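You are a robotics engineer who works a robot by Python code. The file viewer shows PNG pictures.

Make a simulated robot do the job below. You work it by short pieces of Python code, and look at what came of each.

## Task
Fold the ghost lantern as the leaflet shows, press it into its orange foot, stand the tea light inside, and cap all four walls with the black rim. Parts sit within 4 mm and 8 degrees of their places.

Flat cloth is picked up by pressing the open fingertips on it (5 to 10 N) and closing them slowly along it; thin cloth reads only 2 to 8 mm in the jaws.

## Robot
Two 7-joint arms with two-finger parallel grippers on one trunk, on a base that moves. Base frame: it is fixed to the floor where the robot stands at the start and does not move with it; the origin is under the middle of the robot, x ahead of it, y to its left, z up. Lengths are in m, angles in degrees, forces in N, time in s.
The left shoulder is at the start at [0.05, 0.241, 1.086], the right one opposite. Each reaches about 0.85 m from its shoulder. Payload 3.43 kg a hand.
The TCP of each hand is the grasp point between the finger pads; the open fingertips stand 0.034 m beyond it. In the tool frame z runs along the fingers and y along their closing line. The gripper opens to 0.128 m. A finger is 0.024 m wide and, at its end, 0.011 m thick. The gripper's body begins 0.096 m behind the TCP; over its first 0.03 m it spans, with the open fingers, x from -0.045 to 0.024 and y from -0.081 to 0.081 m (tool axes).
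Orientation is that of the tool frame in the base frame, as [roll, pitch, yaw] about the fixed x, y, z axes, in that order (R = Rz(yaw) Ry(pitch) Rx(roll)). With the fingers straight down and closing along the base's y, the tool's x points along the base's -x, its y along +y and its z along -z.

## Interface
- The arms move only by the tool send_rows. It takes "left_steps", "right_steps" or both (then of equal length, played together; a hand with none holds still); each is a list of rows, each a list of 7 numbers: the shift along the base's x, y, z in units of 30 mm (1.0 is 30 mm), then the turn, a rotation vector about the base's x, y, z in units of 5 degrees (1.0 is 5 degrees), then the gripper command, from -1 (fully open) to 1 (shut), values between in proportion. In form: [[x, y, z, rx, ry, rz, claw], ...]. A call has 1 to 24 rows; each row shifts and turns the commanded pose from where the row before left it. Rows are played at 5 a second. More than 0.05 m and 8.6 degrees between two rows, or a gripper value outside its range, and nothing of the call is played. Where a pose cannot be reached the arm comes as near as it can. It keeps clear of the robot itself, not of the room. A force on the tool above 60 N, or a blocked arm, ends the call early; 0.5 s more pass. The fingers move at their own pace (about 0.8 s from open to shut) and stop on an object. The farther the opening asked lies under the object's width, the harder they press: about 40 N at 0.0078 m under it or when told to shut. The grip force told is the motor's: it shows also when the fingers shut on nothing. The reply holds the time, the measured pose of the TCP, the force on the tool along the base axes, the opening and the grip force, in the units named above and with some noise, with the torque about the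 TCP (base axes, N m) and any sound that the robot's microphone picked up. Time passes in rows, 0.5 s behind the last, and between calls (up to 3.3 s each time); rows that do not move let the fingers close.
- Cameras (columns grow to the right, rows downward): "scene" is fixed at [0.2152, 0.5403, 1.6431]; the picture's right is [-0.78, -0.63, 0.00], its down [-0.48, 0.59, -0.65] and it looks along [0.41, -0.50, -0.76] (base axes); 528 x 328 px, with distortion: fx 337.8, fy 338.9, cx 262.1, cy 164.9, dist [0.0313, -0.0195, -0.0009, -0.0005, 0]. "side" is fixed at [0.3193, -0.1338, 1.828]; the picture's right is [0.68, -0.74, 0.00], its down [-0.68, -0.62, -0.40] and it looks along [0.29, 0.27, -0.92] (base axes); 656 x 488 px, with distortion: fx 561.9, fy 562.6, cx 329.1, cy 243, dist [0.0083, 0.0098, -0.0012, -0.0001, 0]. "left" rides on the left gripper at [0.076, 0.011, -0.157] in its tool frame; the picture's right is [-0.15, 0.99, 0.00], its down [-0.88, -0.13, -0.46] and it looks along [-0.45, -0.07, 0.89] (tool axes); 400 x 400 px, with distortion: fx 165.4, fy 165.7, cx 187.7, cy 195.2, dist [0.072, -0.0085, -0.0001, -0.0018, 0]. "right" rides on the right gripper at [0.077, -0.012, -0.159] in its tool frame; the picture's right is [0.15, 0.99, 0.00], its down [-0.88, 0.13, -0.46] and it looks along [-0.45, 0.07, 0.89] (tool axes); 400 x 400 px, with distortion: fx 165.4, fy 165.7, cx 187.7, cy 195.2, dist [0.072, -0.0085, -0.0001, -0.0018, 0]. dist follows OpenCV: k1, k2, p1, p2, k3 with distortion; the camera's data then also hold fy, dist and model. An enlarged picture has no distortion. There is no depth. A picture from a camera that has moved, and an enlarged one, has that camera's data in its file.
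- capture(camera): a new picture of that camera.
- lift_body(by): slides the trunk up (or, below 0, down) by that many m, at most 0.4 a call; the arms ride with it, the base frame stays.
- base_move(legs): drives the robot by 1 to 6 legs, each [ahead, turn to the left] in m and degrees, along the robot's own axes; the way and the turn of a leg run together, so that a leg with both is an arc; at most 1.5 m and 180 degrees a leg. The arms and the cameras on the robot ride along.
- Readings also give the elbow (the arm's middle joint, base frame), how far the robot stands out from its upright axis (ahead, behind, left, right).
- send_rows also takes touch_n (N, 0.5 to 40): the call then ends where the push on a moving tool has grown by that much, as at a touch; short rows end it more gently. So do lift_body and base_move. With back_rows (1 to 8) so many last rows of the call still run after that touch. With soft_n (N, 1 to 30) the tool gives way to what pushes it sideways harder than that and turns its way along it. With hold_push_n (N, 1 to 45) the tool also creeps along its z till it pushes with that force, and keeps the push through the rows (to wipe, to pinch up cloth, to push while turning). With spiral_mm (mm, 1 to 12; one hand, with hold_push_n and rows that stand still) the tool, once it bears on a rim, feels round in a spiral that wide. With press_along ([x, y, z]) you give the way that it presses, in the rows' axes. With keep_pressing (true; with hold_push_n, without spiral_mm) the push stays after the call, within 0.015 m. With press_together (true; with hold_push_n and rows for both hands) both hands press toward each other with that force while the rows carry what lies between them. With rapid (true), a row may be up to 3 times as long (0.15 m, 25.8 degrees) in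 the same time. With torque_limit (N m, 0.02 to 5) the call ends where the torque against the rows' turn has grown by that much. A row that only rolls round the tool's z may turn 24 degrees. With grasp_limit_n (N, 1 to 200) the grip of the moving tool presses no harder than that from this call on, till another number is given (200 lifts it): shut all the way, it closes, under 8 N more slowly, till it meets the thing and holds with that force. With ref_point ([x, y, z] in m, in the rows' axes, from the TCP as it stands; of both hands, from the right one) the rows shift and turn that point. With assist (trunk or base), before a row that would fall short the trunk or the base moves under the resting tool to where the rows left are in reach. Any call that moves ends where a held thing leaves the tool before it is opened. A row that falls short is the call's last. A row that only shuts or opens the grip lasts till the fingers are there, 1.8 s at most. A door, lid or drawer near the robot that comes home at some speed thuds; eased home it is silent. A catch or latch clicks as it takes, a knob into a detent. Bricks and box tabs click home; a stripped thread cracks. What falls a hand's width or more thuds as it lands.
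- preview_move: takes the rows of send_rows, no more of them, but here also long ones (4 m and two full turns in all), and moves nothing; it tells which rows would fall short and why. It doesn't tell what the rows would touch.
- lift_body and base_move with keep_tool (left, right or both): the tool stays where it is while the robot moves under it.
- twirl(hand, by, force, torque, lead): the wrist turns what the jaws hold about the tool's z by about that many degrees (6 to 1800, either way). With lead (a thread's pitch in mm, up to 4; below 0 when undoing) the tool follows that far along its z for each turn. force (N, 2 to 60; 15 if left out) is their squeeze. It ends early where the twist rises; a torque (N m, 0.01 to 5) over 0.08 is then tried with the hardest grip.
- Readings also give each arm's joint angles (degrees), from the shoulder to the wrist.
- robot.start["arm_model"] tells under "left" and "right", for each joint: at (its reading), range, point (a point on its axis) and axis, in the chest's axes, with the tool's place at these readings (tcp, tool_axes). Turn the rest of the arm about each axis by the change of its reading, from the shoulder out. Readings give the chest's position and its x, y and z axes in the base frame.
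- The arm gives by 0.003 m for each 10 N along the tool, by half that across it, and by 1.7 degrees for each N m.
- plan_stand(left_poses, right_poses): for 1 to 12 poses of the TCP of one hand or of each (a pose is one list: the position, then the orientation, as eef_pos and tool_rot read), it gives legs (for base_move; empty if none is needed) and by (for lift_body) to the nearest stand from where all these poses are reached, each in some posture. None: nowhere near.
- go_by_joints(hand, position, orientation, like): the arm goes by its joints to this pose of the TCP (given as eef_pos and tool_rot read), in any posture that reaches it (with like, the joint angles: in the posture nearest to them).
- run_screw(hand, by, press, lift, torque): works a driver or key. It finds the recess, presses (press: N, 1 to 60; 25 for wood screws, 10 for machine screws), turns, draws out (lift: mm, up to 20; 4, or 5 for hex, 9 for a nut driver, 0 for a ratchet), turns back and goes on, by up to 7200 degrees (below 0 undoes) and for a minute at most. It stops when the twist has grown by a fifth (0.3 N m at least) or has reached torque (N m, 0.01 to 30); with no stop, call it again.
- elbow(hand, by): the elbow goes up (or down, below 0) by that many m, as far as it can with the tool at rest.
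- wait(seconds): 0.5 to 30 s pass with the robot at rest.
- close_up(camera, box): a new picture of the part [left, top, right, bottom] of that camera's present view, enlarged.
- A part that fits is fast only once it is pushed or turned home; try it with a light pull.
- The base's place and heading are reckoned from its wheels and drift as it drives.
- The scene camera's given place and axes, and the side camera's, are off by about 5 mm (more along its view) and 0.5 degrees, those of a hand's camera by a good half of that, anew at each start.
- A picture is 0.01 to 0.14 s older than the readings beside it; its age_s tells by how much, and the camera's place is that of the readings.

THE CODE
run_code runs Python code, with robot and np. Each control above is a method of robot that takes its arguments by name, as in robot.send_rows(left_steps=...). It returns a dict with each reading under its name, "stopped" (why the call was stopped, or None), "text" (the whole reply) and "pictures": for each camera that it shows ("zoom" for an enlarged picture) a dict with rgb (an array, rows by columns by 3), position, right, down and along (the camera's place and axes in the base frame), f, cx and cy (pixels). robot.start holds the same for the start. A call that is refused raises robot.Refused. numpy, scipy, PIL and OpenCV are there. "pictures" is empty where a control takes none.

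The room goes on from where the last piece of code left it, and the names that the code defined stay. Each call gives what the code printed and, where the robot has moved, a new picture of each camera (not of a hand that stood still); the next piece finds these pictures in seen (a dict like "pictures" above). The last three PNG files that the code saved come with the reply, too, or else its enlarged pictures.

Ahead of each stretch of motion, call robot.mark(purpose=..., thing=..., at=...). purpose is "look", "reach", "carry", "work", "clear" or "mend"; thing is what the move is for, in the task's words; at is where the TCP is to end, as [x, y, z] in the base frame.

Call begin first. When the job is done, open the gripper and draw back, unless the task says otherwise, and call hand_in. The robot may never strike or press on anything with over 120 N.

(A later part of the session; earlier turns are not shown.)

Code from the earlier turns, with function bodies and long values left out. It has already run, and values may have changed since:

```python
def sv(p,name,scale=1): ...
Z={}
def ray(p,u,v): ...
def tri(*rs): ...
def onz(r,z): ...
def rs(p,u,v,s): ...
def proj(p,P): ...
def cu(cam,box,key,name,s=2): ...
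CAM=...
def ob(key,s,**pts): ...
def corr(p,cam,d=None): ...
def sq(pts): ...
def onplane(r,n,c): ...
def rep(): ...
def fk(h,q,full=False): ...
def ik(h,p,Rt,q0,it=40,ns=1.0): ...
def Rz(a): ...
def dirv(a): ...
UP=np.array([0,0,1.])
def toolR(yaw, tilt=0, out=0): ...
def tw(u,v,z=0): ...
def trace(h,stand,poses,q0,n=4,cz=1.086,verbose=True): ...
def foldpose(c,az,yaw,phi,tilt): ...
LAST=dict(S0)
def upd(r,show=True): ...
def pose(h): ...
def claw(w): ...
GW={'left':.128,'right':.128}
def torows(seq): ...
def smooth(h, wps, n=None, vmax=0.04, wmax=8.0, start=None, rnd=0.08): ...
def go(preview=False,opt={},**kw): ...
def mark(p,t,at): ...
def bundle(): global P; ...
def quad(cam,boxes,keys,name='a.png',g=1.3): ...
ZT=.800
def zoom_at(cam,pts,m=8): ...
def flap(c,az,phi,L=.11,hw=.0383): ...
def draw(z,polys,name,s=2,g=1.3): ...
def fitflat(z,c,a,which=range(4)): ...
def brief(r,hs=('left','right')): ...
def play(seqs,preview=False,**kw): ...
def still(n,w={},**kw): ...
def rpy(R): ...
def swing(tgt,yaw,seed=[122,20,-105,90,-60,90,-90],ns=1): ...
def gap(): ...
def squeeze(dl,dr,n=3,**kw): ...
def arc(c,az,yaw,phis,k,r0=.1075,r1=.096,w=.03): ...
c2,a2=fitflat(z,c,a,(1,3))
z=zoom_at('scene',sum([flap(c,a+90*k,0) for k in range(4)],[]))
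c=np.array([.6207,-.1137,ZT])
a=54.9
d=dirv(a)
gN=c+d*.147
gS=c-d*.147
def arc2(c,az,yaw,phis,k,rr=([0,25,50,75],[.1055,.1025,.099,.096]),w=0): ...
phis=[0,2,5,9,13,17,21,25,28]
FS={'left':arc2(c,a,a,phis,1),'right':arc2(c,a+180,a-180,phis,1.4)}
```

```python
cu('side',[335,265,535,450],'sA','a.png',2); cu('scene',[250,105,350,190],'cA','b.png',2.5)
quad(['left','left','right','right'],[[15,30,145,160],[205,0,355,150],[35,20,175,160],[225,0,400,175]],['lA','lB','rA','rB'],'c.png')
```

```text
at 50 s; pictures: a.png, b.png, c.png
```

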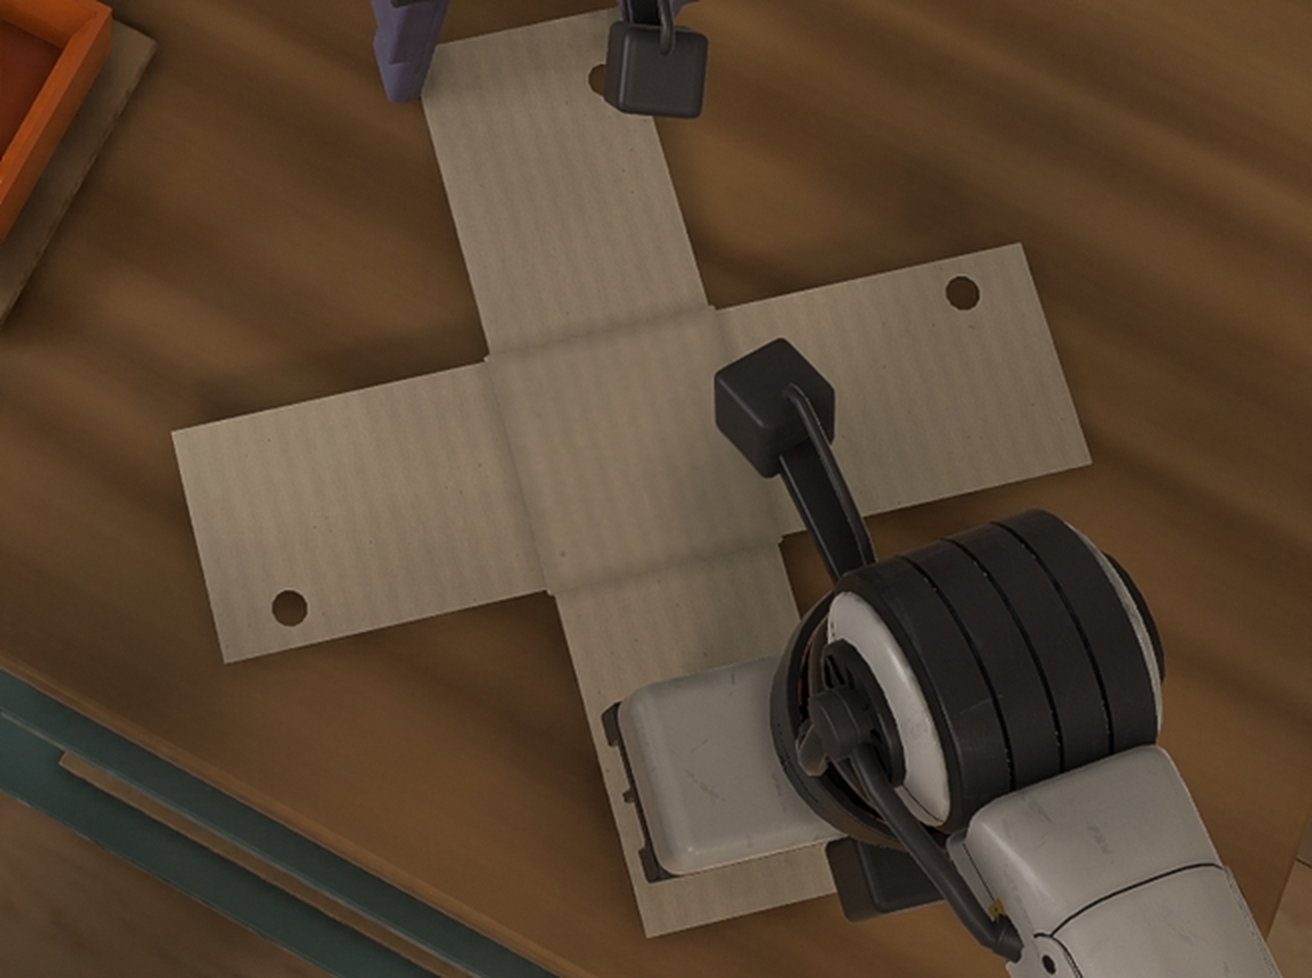

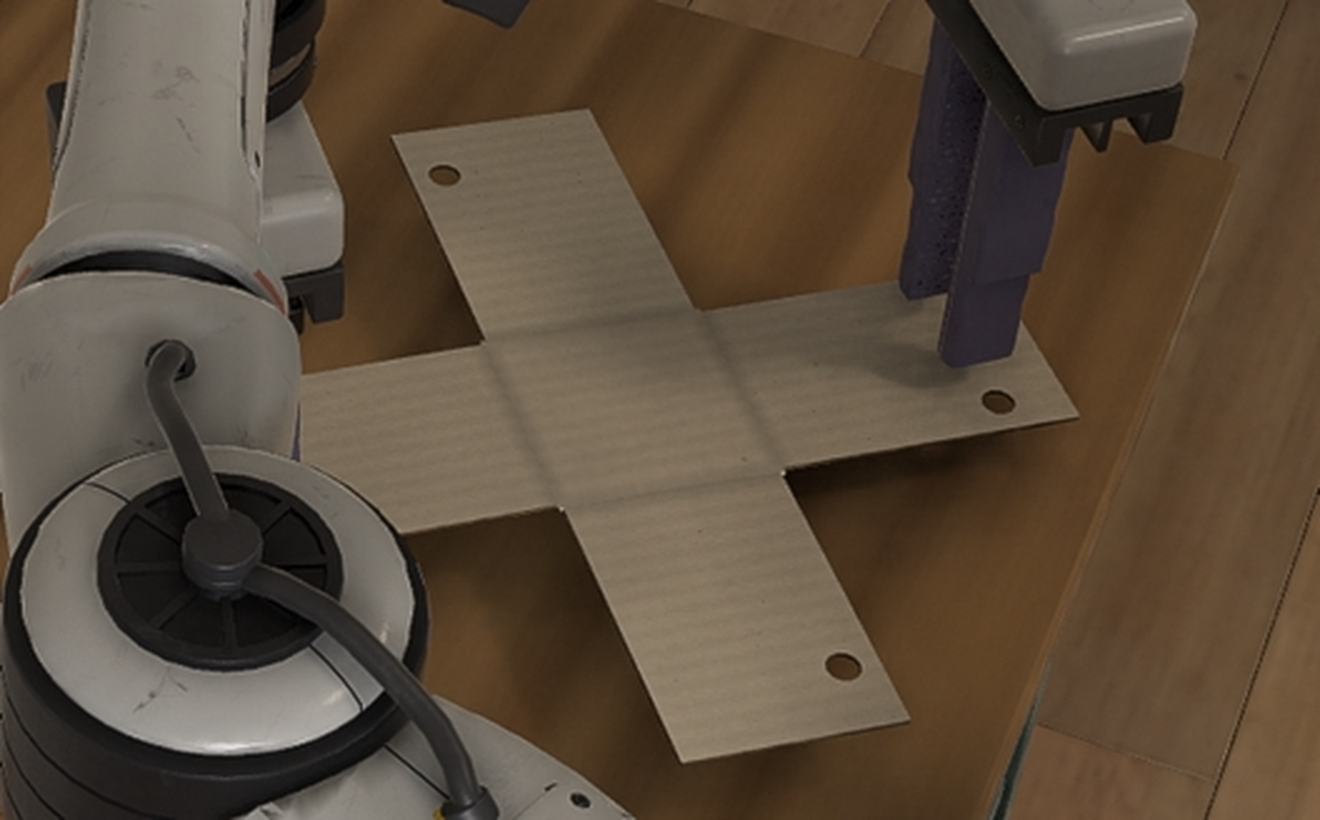

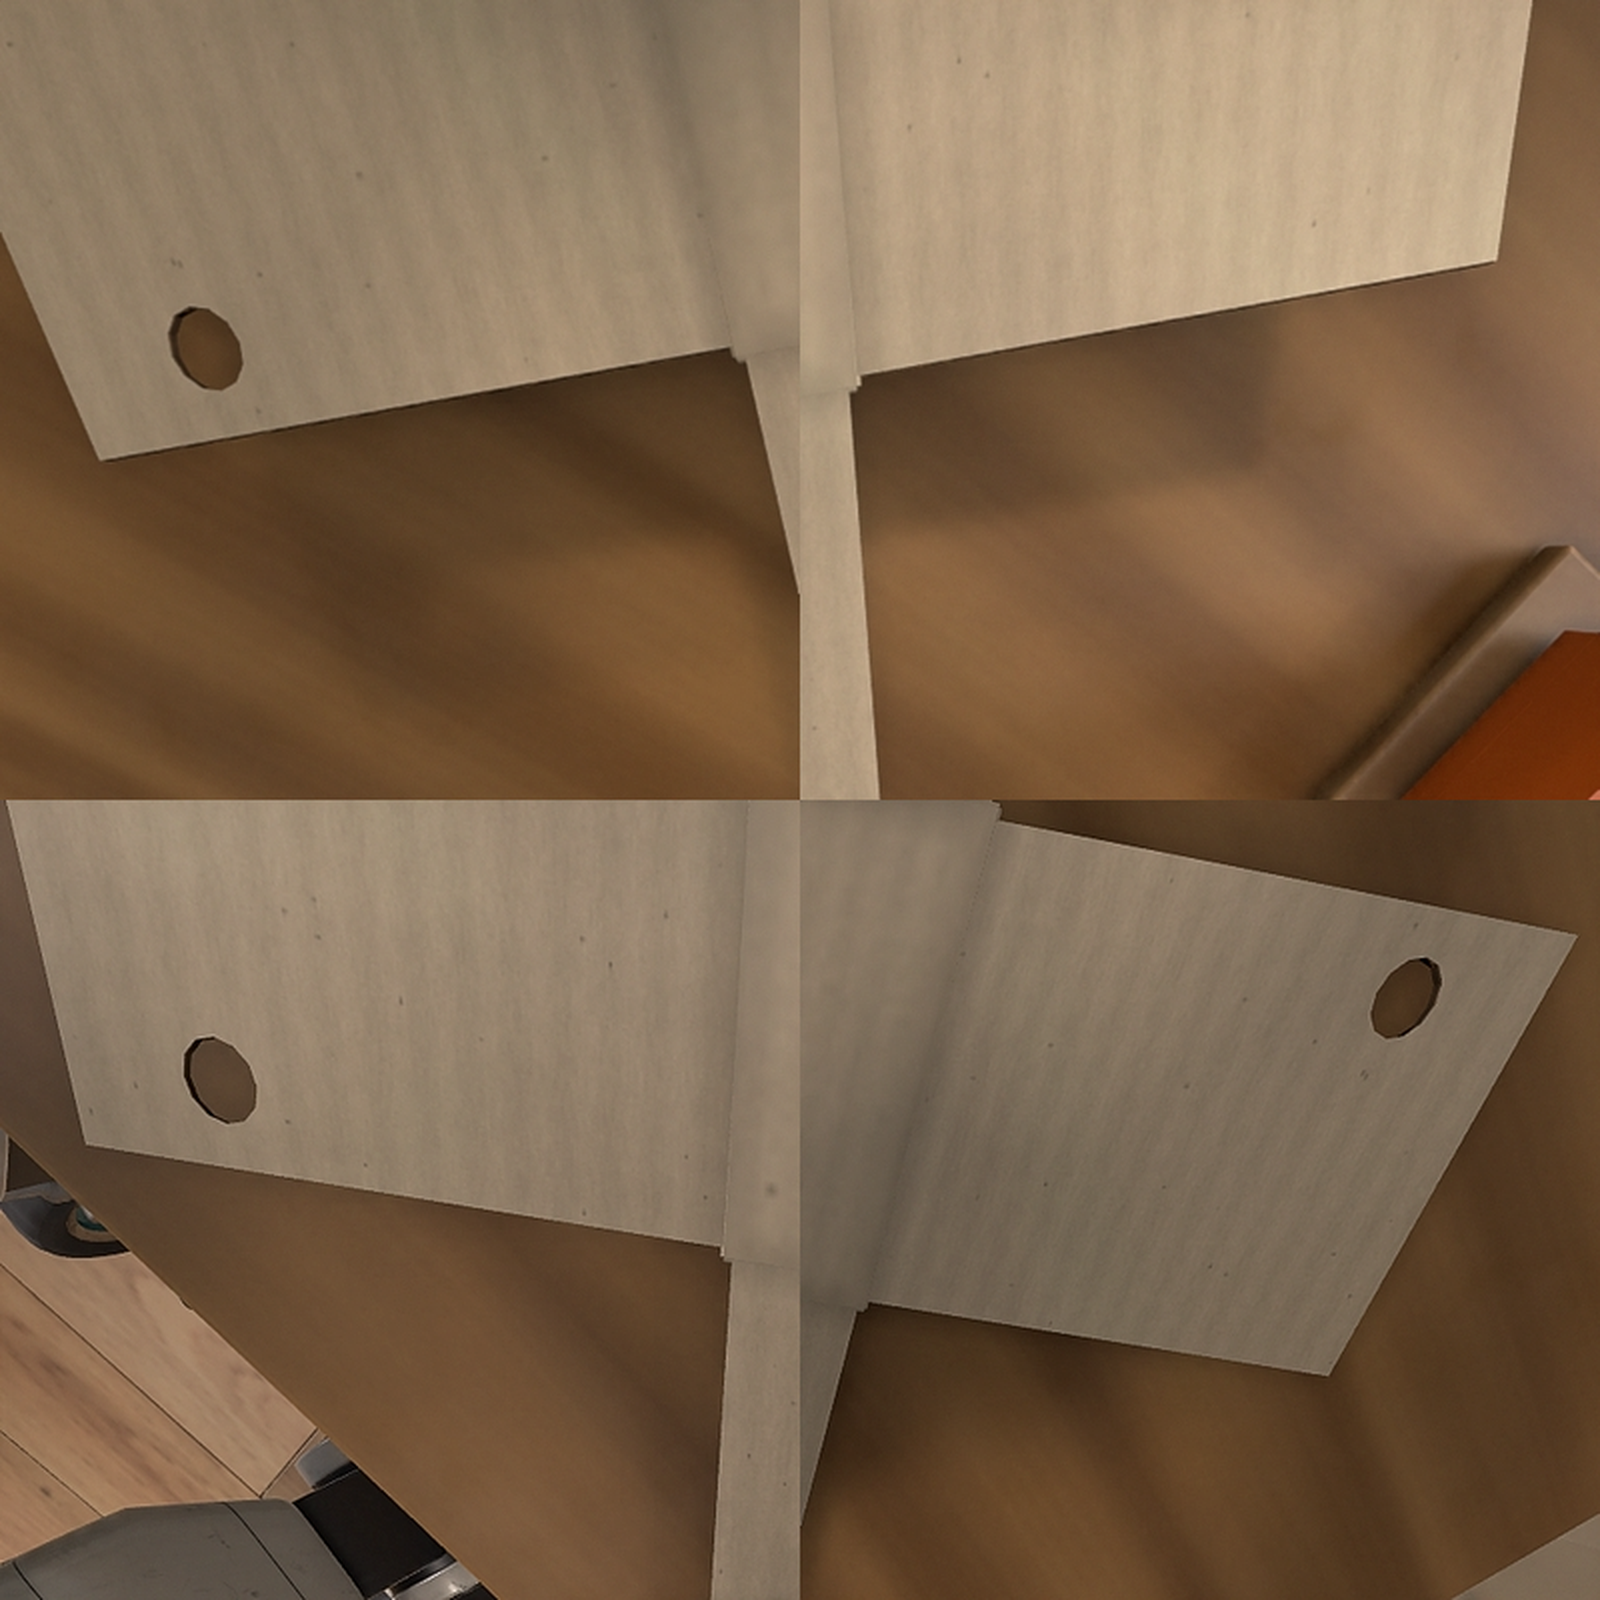

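```python
CAM.update(sA='side',cA='scene')
def T(**kw): return tri(*[rs(corr(Z[k],CAM[k]),*uv,2.5 if CAM[k]=='scene' else 2) for k,uv in kw.items()])
Q=dict(W1=T(sA=(225,663),cA=(909,720),rA=(86,344)),W2=T(sA=(171,431),cA=(683,763),lB=(697,260)),E1=T(sA=(1021,242),cA=(391,135),lA=(101,460),rB=(778,135)),E2=T(sA=(1091,462),cA=(588,109),rB=(528,576)),
S2=T(sA=(647,937),cA=(1079,417)),cNW=T(sA=(485,356),cA=(560,512),lB=(58,391)),cNE=T(sA=(713,305),cA=(481,342),lA=(737,360)),cSW=T(sA=(550,595),cA=(786,473),rA=(723,460)),cSE=T(sA=(784,543),cA=(699,308),rB=(65,510)))
for k,v in Q.items(): print(k,v)
seen['left']=robot.capture(camera='left')['pictures']['left']
quad(['left','right'],[[135,125,245,235],[140,125,250,235]],['x','y'])
```

```text
W1 (array([ 0.4667, -0.0705,  0.8355]), [0.0005, 0.0004, 0.0004])
W2 (array([ 0.5114, -0.0072,  0.8407]), [0.0007, 0.0017, 0.002])
E1 (array([ 0.7572, -0.1797,  0.8402]), [0.0004, 0.0016, 0.0024, 0.0007])
E2 (array([ 0.7115, -0.242 ,  0.8361]), [0.0002, 0.0004, 0.0005])
S2 (array([ 0.4938, -0.2249,  0.8281]), [0.0002, 0.0002])
cNW (array([ 0.6021, -0.0684,  0.8401]), [0.0007, 0.0018, 0.0023])
cNE (array([ 0.6677, -0.1142,  0.8418]), [0.001, 0.0012, 0.0021])
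cSW (array([ 0.5553, -0.1354,  0.8344]), [0.0005, 0.0002, 0.0004])
cSE (array([ 0.6212, -0.1816,  0.8352]), [0.0006, 0.0003, 0.0002])
at 51 s; pictures: a.png
```

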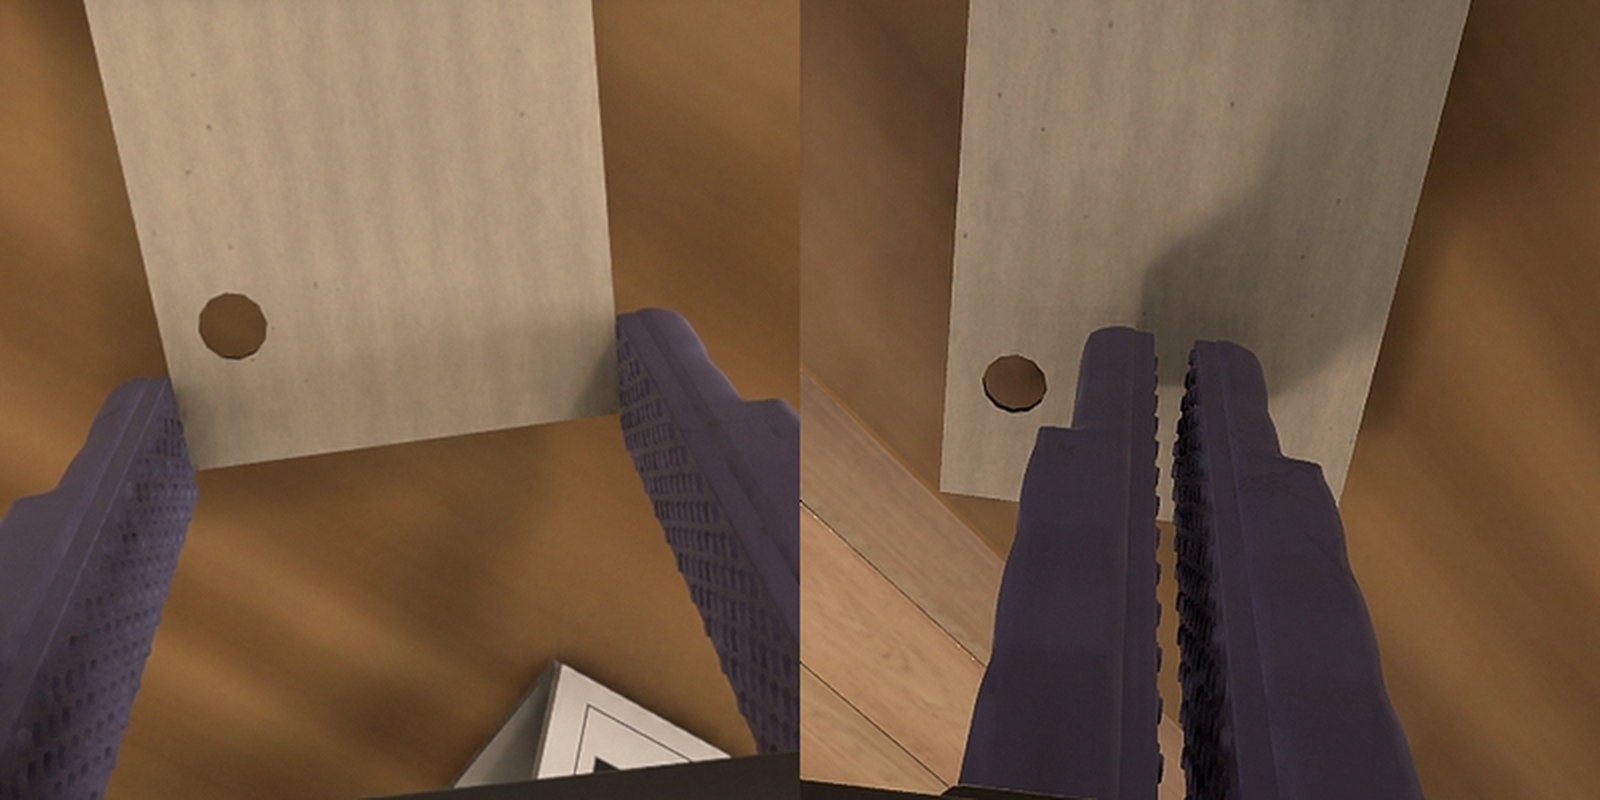

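```python
GW.update(left=0,right=0)
def tipP(tip,R,w=0): return (tip-R[:,2]*.034,R,w)
pl=pose('left')[0]; c=np.array([*(pl-d*.1344)[:2],ZT]); print(c)
RH=toolR(a-180,40,a+180); zt=.0013+.012*np.sin(np.radians(40))
p,R=pose('right')
W=[tipP(c-d*.09+UP*.06,toolR(a-180,14,a+180)),tipP(c+d*.006+UP*(zt+.052),RH),tipP(c+d*.008+UP*(zt+.03),RH),tipP(c+d*.013+UP*(zt+.008),RH)]
go(True,right=W,opt=dict(vmax=.015))
hN=c+d*(.04-.0)
print(tipP(c+d*.015+UP*zt,RH)[0])
mark('work','ghost lantern',tipP(c+d*.015+UP*zt,RH)[0])
r=go(right=W,opt=dict(vmax=.015))
quad(['left','right'],[[135,125,245,235],[110,95,280,265]],['x','y'])
```

```text
[ 0.6164 -0.1166  0.8   ]
13 every row is in reach
[ 0.6125 -0.1222  0.8351]
right ef_pos=[0.6095, -0.123, 0.8449] ol_rot=[179.9, -39.7, 55.0] _force=[-0.5, 0.3, 0.7] torque=[0.02, 0.0, 0.03] pening=0.0 _force=2.9 angles=[94.6, 58.2, -107.4, 120.3, -102.4, 37.9, 11.6]
t 53.6 chest [0.1398, -0.0019, 1.0863] stopped: None []
at 54 s; pictures: scene, right, side, a.png
```

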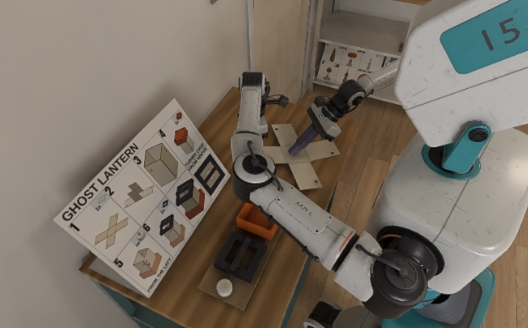

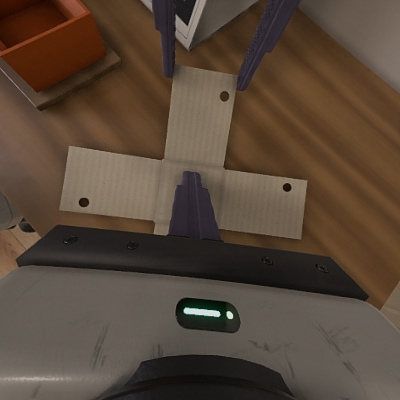

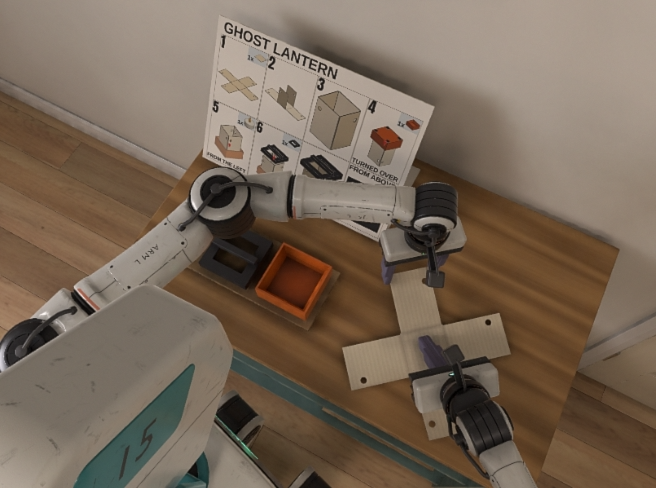

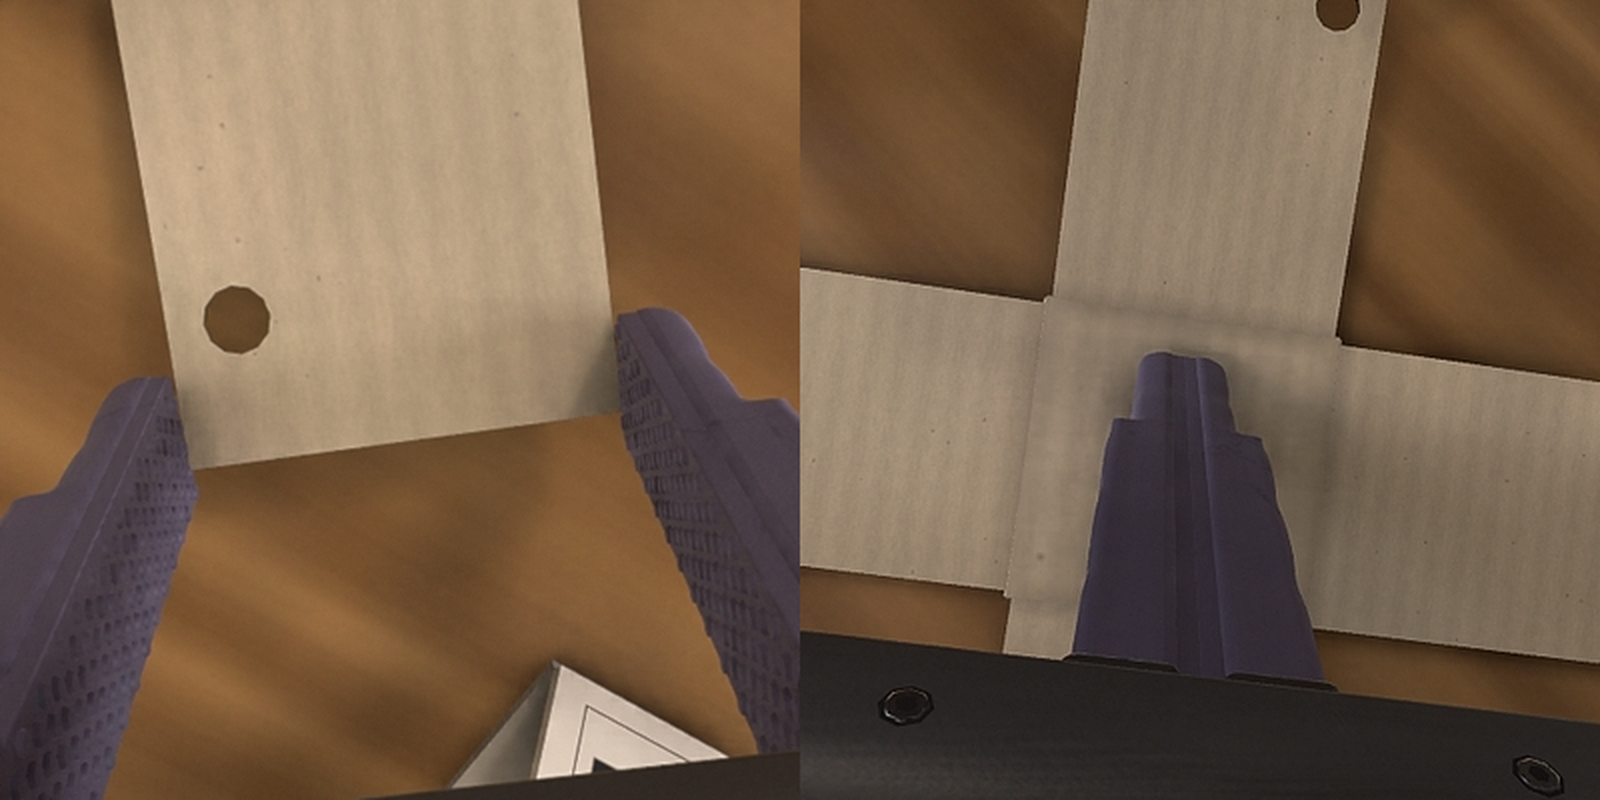

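```python
r=upd(robot.send_rows(right_steps=[[*map(float,(d*.0005-UP*.002)/.03),0,0,0,1]]*9,touch_n=12),False); brief(r)
def arc3(c,az,yaw,phis,tf,off=.0055,r1=.107,w=0):
    out=[];dd=dirv(az)
    for ph in phis:
        t=np.interp(ph,*tf); r=np.interp(ph,[phis[0],phis[0]+35],[.11,r1]); R=toolR(yaw,t,az)
        tip=c+dd*(.04+r*np.cos(np.radians(ph)))+UP*r*np.sin(np.radians(ph))
        xo=R[:,0]*np.sign(R[:,0]@dd); out.append((tip-xo*off-R[:,2]*.034,R,w))
    return out
def ease(x0,x1,n):
    v=np.minimum(1,np.minimum(np.arange(1,n+1),np.arange(n,0,-1))/3); return x0+(x1-x0)*np.r_[0,np.cumsum(v)]/v.sum()
FS={'left':arc3(c,a,a,ease(24.7,100,16),([0,35,100],[0,0,22]))}
print(FS['left'][0][0]); play(FS,True)
```

```text
left ef_pos=[0.6937, -0.0066, 0.8805] ol_rot=[179.7, 0.0, -124.7] _force=[-0.7, -0.1, -0.6] torque=[0.02, 0.0, 0.04] pening=0.0766 _force=7.2 angles=[94.4, 0.4, -92.0, 53.6, -85.4, 91.4, -71.4]
right ef_pos=[0.6125, -0.1216, 0.8354] ol_rot=[179.5, -40.3, 55.5] _force=[-0.1, 0.9, 3.1] torque=[0.06, -0.05, 0.0] pening=0.0 _force=3.0 angles=[92.7, 57.6, -107.3, 119.5, -104.7, 36.5, 12.2]
t 56.0 chest [0.1398, -0.0018, 1.0862] stopped: stopped in row 9 (right hand): the force on the tool changed by as much as was asked; the commanded pose now lies on the row's line, as far along as the tool got []
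[ 0.6937 -0.0066  0.88  ]
16 every row is in reach
at 56 s; pictures: scene, right, side
```

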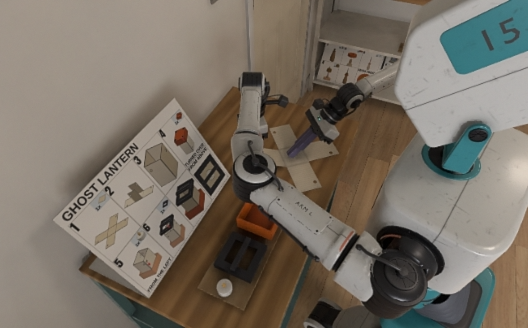

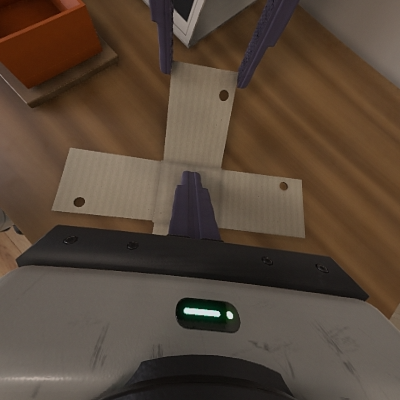

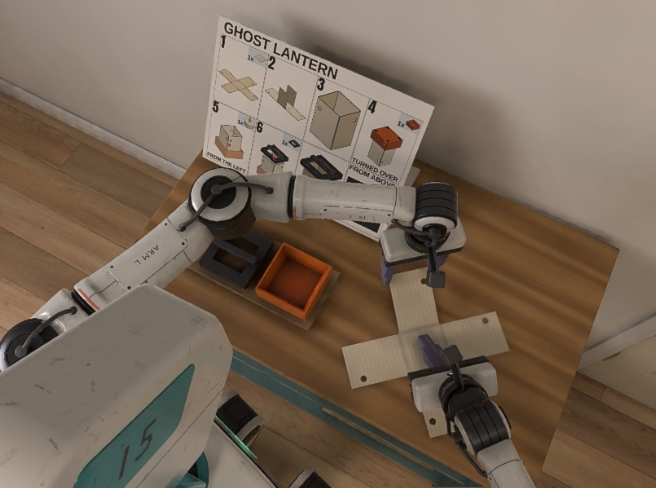

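```python
z=zoom_at('side',sum([flap(c,a+90*k,0) for k in range(4)],[])); c2,a2=fitflat(z,c,a,(1,3)); print(c2,a2)
z=zoom_at('scene',sum([flap(c,a+90*k,0) for k in range(4)],[])); draw(z,[flap(c2+UP*.0013,a2+90*k,0) for k in range(4)]+[flap(c2+UP*.0013,a2+180,10)],'b.png',2.5)
quad(['left','right'],[[135,125,245,235],[150,30,255,135]],['x','y'])
```

```text
[ 0.6168 -0.1167  0.8   ] 55.57962394697914
at 56 s; pictures: b.png, a.png
```

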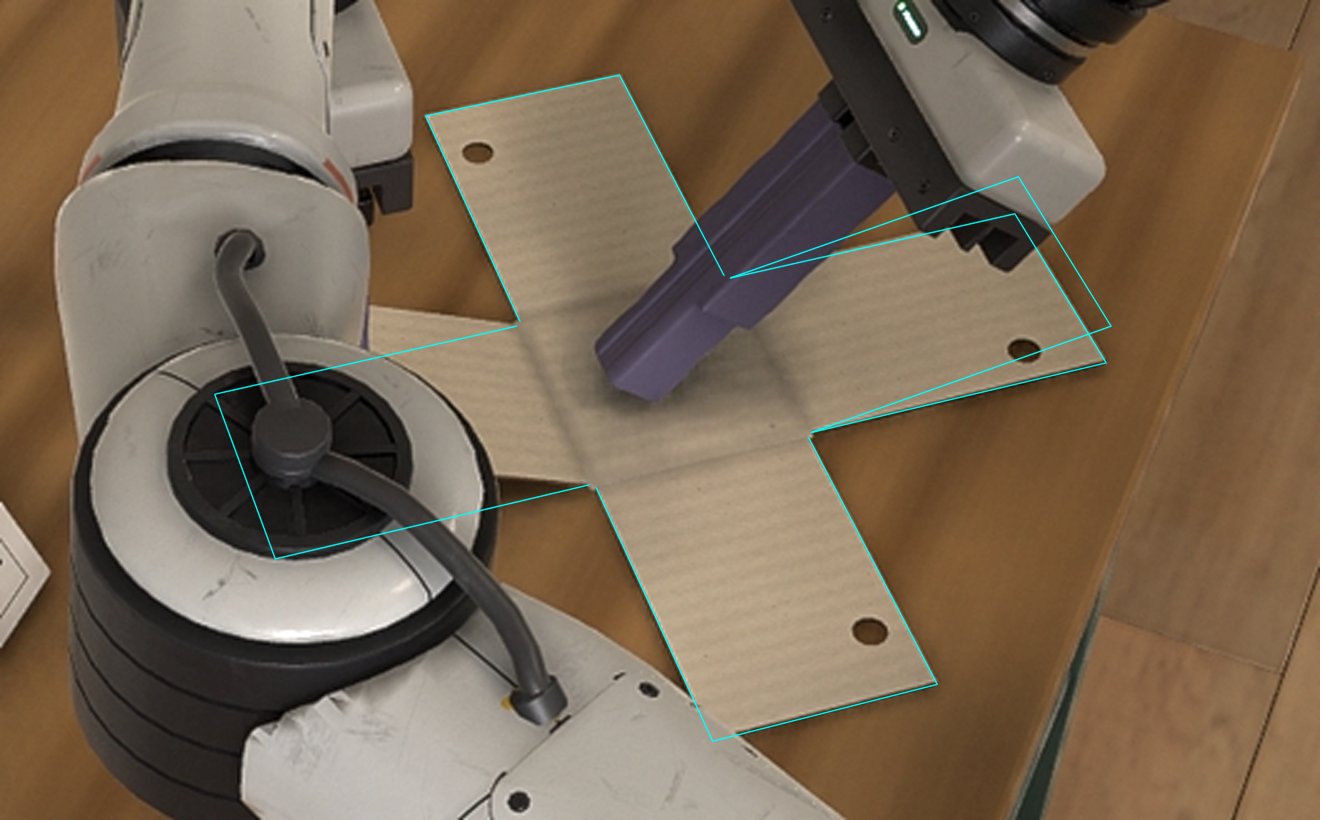

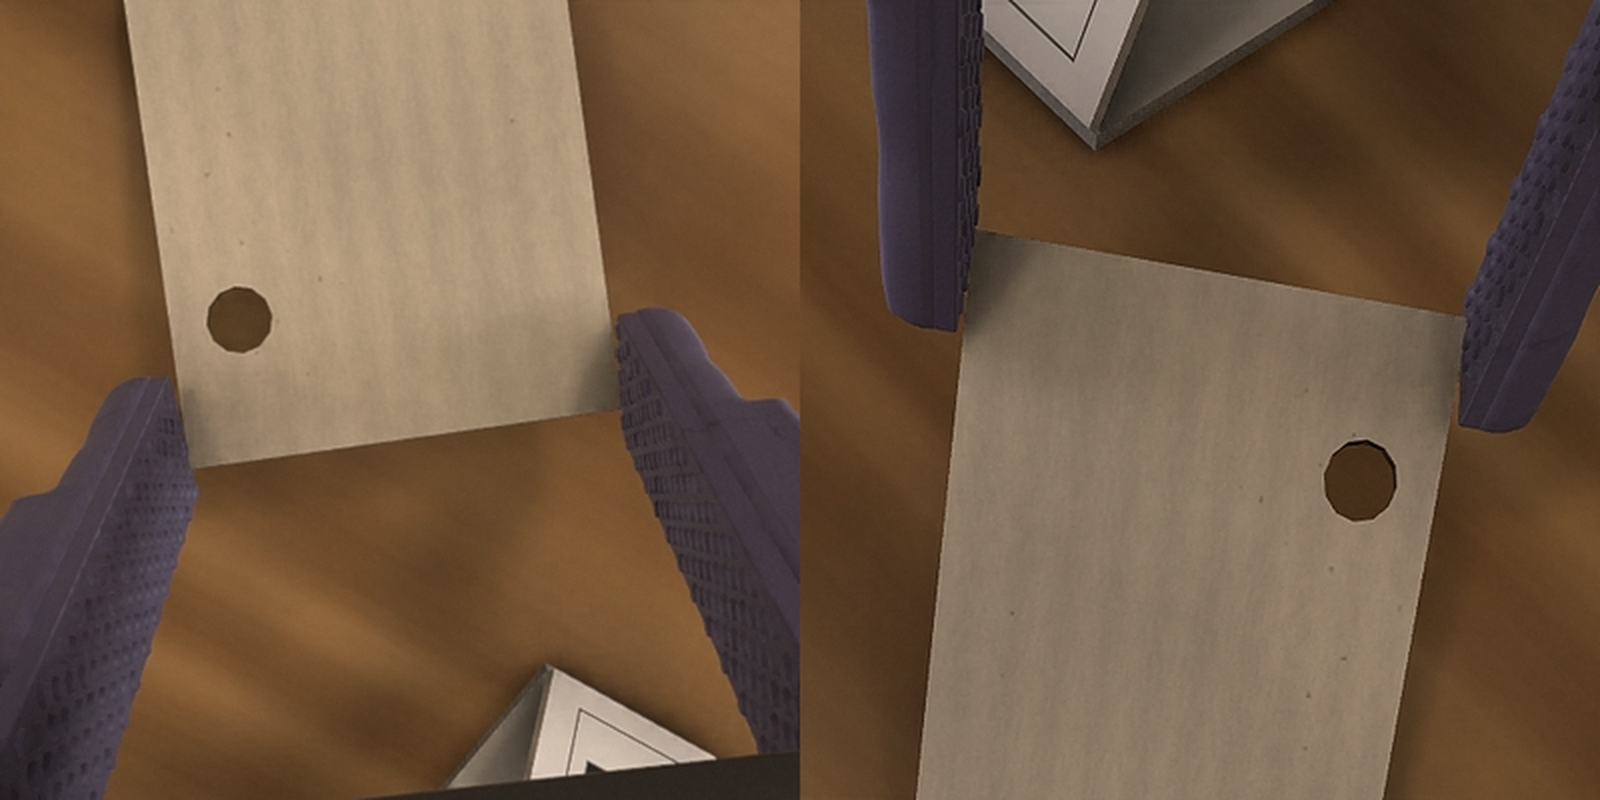

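```python
a=55.3; d=dirv(a)
sL=arc3(c,a,a,ease(24.7,93,15),([0,35,100],[0,0,22]))
p,R=pose('right'); sR=[(p,R,0)]+[(p-UP*.0012,R,0)]*15
mark('work','ghost lantern',sL[-1][0])
r=play({'left':sL,'right':sR}); print(sL[-1][0])
quad(['left','right'],[[135,125,245,235],[110,20,300,210]],['x','y'])
```

```text
left ef_pos=[0.6383, -0.0826, 0.9428] ol_rot=[179.7, -19.3, -124.7] _force=[0.1, 0.4, -1.4] torque=[0.07, -0.01, 0.07] pening=0.0766 _force=6.9 angles=[94.6, -1.6, -81.0, 52.9, -73.5, 93.0, -67.8]
right ef_pos=[0.6113, -0.1231, 0.8358] ol_rot=[-179.7, -40.2, 54.8] _force=[0.7, 0.9, 5.9] torque=[0.08, -0.03, 0.03] pening=0.0 _force=2.7 angles=[92.7, 57.7, -107.3, 119.2, -103.5, 36.3, 11.3]
t 59.2 chest [0.1397, -0.0018, 1.0863] stopped: None []
[ 0.6396 -0.0831  0.9407]
at 59 s; pictures: scene, left, side, a.png
```

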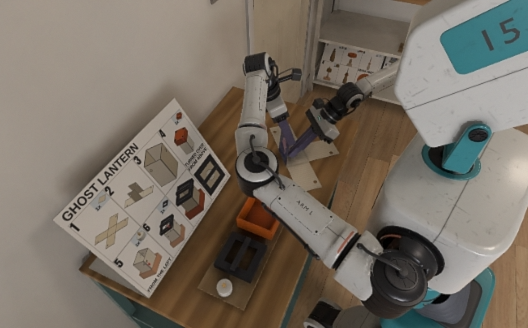

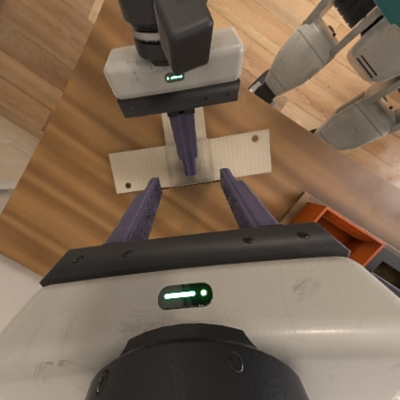

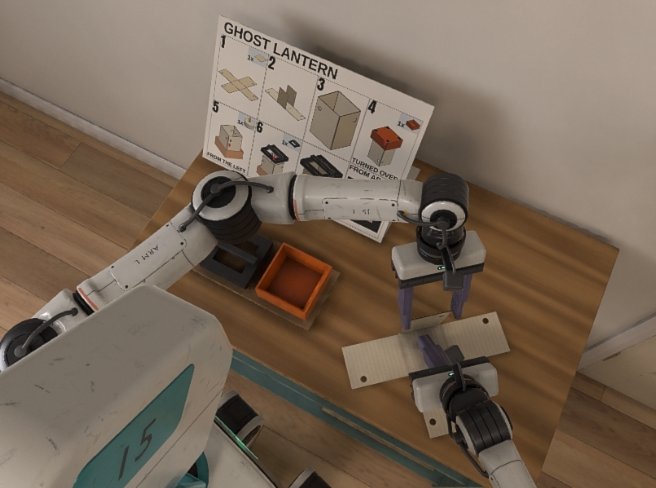

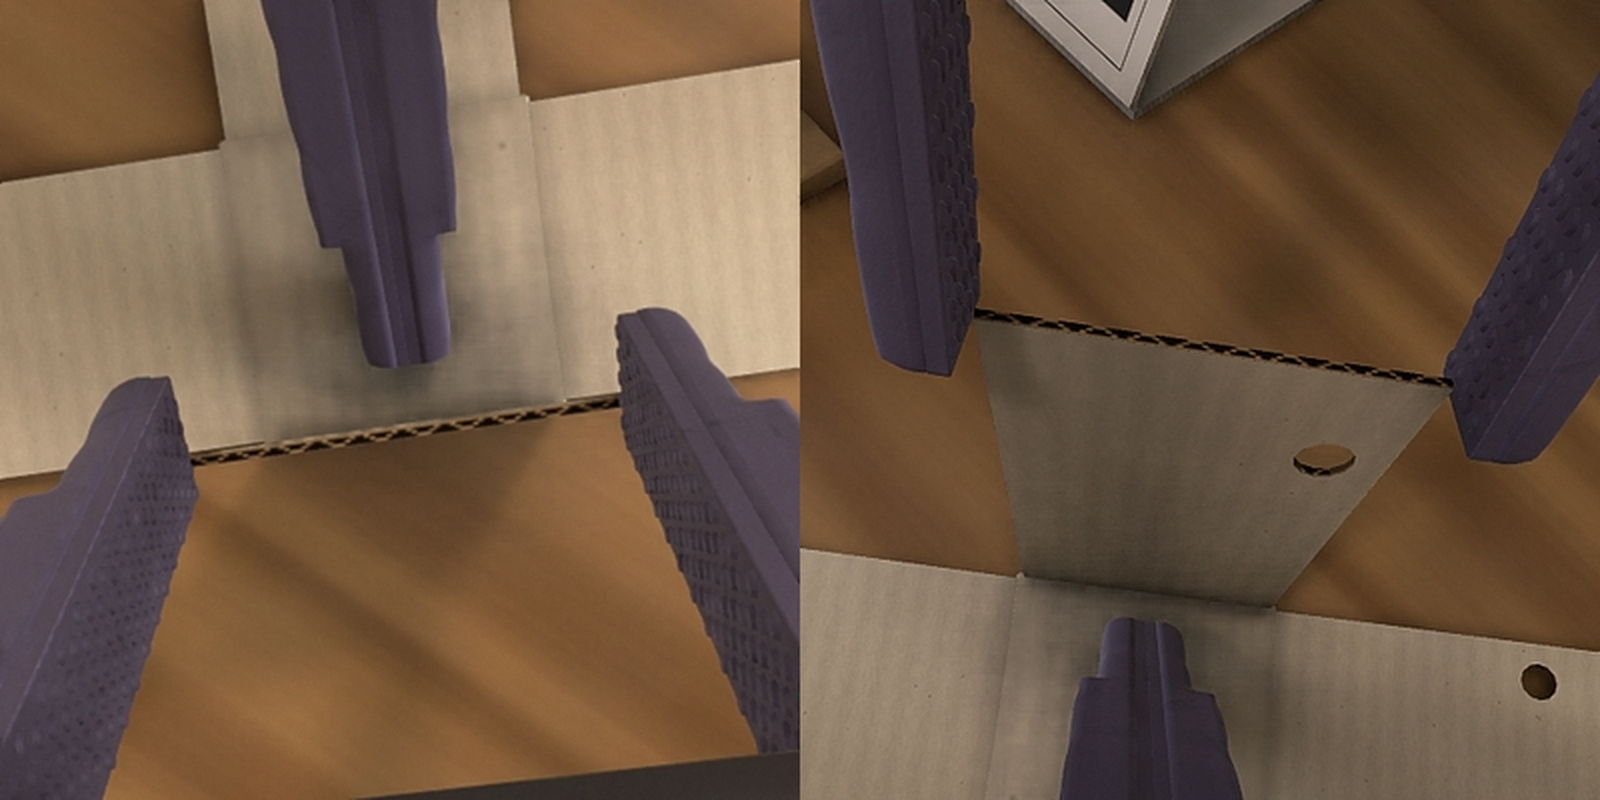

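```python
mark('clear','ghost lantern',pose('left')[0])
still(1,{'left':.088},grasp_limit_n=200)
seen['right']=robot.capture(camera='right')['pictures']['right']
z=corr(robot.close_up(camera='right',box=[110,0,310,200])['pictures']['zoom'],'right')
draw(z,[flap(c+UP*.0007,a,ph)[1:3] for ph in (50,60,70,80,90)]+[flap(c+UP*.0013,a+90,0),flap(c+UP*.0013,a-90,0)],'a.png')
z=corr(robot.close_up(camera='left',box=[100,100,280,280])['pictures']['zoom'],'left')
draw(z,[flap(c+UP*.0007,a,ph)[1:3] for ph in (50,60,70,80,90)]+[flap(c+UP*.0013,a+90,0),flap(c+UP*.0013,a-90,0)],'b.png')
```

```text
left ef_pos=[0.6382, -0.0828, 0.9426] ol_rot=[179.7, -19.8, -124.6] _force=[-0.1, 0.6, 0.4] torque=[-0.01, 0.01, 0.0] pening=0.0885 _force=0.0 angles=[94.4, -1.7, -80.8, 52.5, -73.2, 93.1, -68.2]
t 60.0 chest [0.1395, -0.0018, 1.0863] stopped: None ['left_mean force: [0.83, -0.33, -0.3]', 'right_mean force: [0.03, 0.75, 5.3]']
at 60 s; pictures: scene, left, side, a.png, b.png
```

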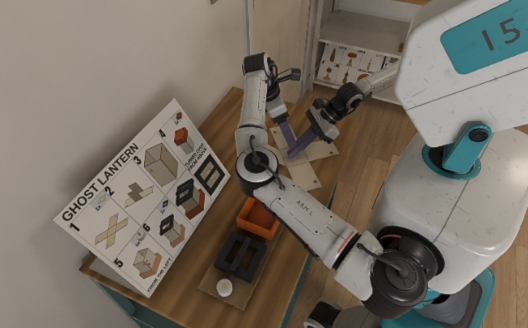

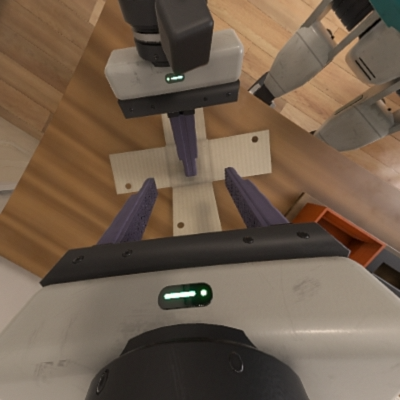

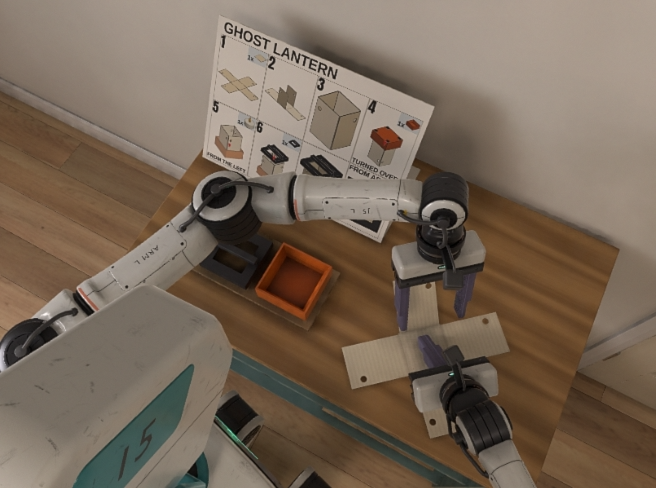

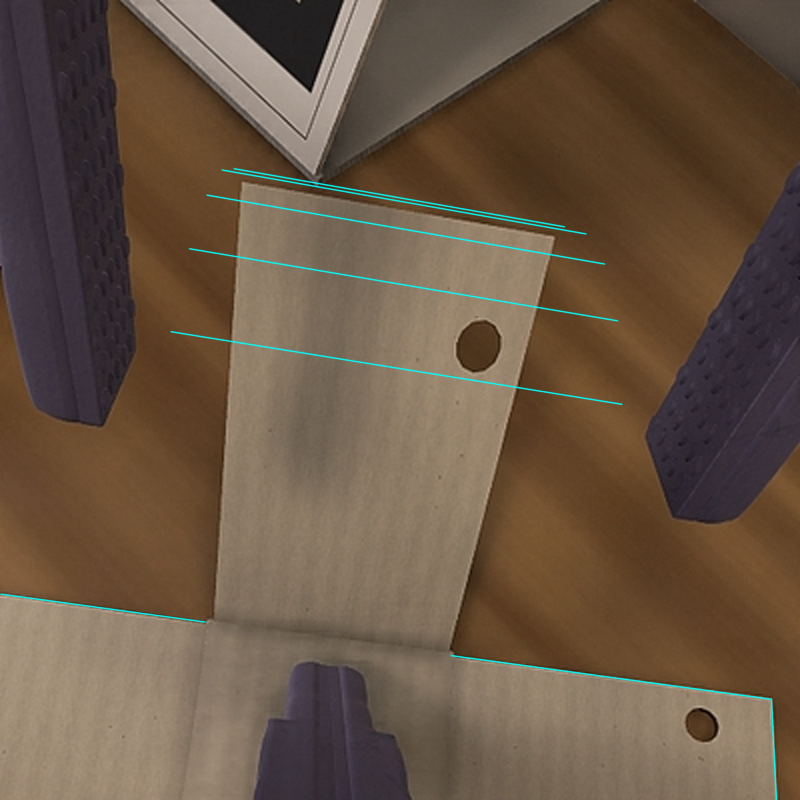

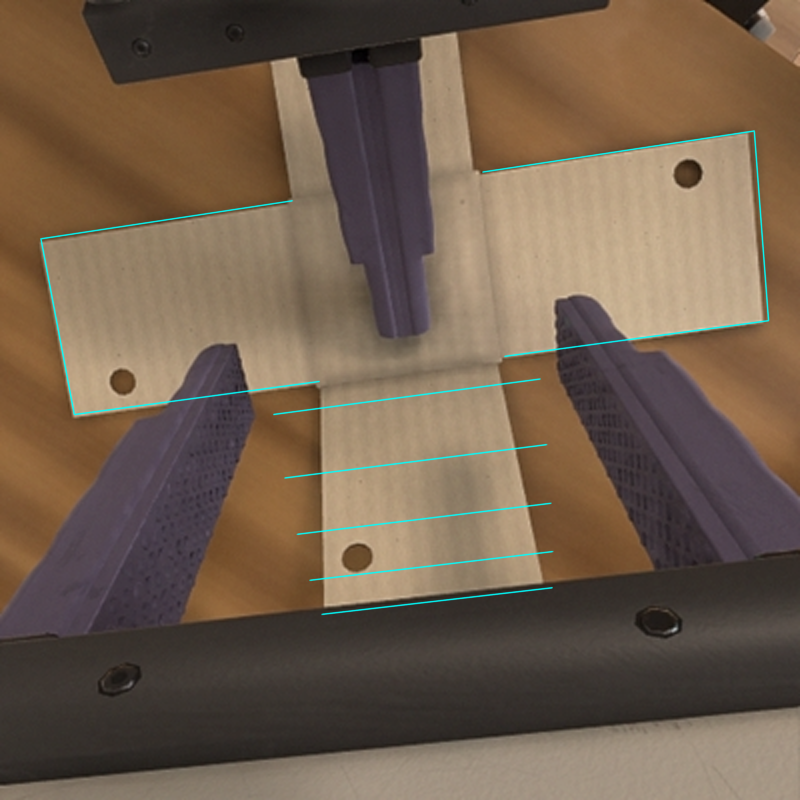

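```python
z=corr(robot.close_up(camera='right',box=[40,60,320,340])['pictures']['zoom'],'right'); cR,aR=fitflat(z,c,a,(1,3))
z=corr(robot.close_up(camera='left',box=[100,100,280,280])['pictures']['zoom'],'left'); cL,aL=fitflat(z,c,a,(1,3))
z=zoom_at('side',sum([flap(c,a+90*k,0) for k in range(4)],[])); cS,aS=fitflat(z,c,a,(1,3))
print(cR,aR,cL,aL,cS,aS)
c=(cR+cL+cS)/3; a=(aR+aL+aS)/3; d=dirv(a)
RLh=toolR(a,35,a); zt=.0013+.012*np.sin(np.radians(35))
gS=cR-d*.146
WL=[tipP(c+d*.02+UP*.095,toolR(a,27,a),0),tipP(c-d*.008+UP*(zt+.025),RLh,0),tipP(c-d*.012+UP*(zt-.0012),RLh,0)]
WR=[tipP(c-d*.02+UP*.03,toolR(a-180,33,a+180),.03),tipP(gS+UP*.025,toolR(a-180),.092),tipP(gS+UP*.003,toolR(a-180),.092)]
go(True,left=WL,right=WR,opt=dict(vmax=.018))
st=(.1397,-.0015,0); F=np.array([.5432,.1437,0])
def two(c,az,yaw,ph,t,off=.002,r=.108):
    dd=dirv(az); R=toolR(yaw,t,az); tip=c+dd*(.04+r*np.cos(np.radians(ph)))+UP*r*np.sin(np.radians(ph)); xo=R[:,0]*np.sign(R[:,0]@dd)
    return tip-xo*off-R[:,2]*.034,R
for h,az,dy in (('left',145,-180),('left',145,0),('right',-35,-180),('right',-35,0)):
    ps=[('%d/%d'%(ph,t),*two(c,az,az+dy,ph,t)) for ph,t in ((0,0),(25,-12),(90,18))]+[('up',*two(F+UP*.87,az-41,az-41+dy,90,18)),('in',*two(F+UP*.83,az-41,az-41+dy,90,18))]
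    trace(h,st,ps,LAST[h+'_joint angles']); print()
```

```text
[ 0.6164 -0.1171  0.8   ] 55.554274204430605 [ 0.6176 -0.1168  0.8   ] 55.598688353894616 [ 0.6162 -0.1175  0.8   ] 55.45331194018462
12 every row is in reach
left 0/0 [  98.    8. -100.  103.  -85.   79. -121.] 0.0 elbow [0.36 0.26 0.04]
left 25/-12 [ 102.    0. -100.   85.  -68.   90. -133.] 0.0 elbow [0.35 0.22 0.06]
left 90/18 [ 109.    6.  -95.   95.  -86.   75. -125.] 0.0 elbow [0.34 0.25 0.1 ]
left up [  87.   56.  -56.  116.  -73.  101. -172.] 0.1012 elbow [0.24 0.49 0.  ]
left in [  72.   54.  -46.  119.  -80.  103. -172.] 0.1016 elbow [ 0.24  0.48 -0.05]

left 0/0 [ 100.    7. -102.  103.  -83.   77.   59.] 0.0 elbow [0.36 0.26 0.05]
left 25/-12 [ 104.   -0. -102.   85.  -65.   88.   46.] 0.0 elbow [0.35 0.22 0.07]
left 90/18 [110.   6. -97.  95. -85.  73.  55.] 0.0 elbow [0.34 0.25 0.11]
left up [113.  60. -88. 116. -64.  87. -17.] 0.0 elbow [0.21 0.5  0.07]
left in [110.  62. -91. 119. -68.  82. -17.] 0.0 elbow [0.2  0.51 0.06]

right 0/0 [ 92.  25. -97.  60. -86.  86.  70.] 0.0 elbow [ 0.34 -0.35  0.01]
right 25/-12 [ 100.   28. -101.   78.  -92.   84.   84.] 0.0 elbow [ 0.33 -0.37  0.04]
right 90/18 [ 105.   25. -103.   65.  -57.   95.   74.] 0.0 elbow [ 0.33 -0.36  0.07]
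right up [ 123.    5. -105.   81.  -46.   71.  144.] 0.0 elbow [ 0.31 -0.25  0.16]
right in [ 123.    4. -111.   84.  -43.   63.  142.] 0.0 elbow [ 0.31 -0.24  0.16]

right 0/0 [  93.   25.  -99.   60.  -84.   85. -110.] 0.0 elbow [ 0.34 -0.35  0.01]
right 25/-12 [ 100.   28. -101.   78.  -92.   84.  -96.] 0.0 elbow [ 0.33 -0.37  0.04]
right 90/18 [ 105.   25. -102.   65.  -58.   96. -106.] 0.0 elbow [ 0.33 -0.36  0.07]
right up [116.   6. -96.  81. -55.  76. -32.] 0.0 elbow [ 0.33 -0.25  0.13]
right in [109.   7. -94.  84. -62.  75. -29.] 0.0 elbow [ 0.34 -0.26  0.1 ]
at 60 s; pictures: scene, side, 129_zoom.png, 130_zoom.png, 131_zoom.png
```

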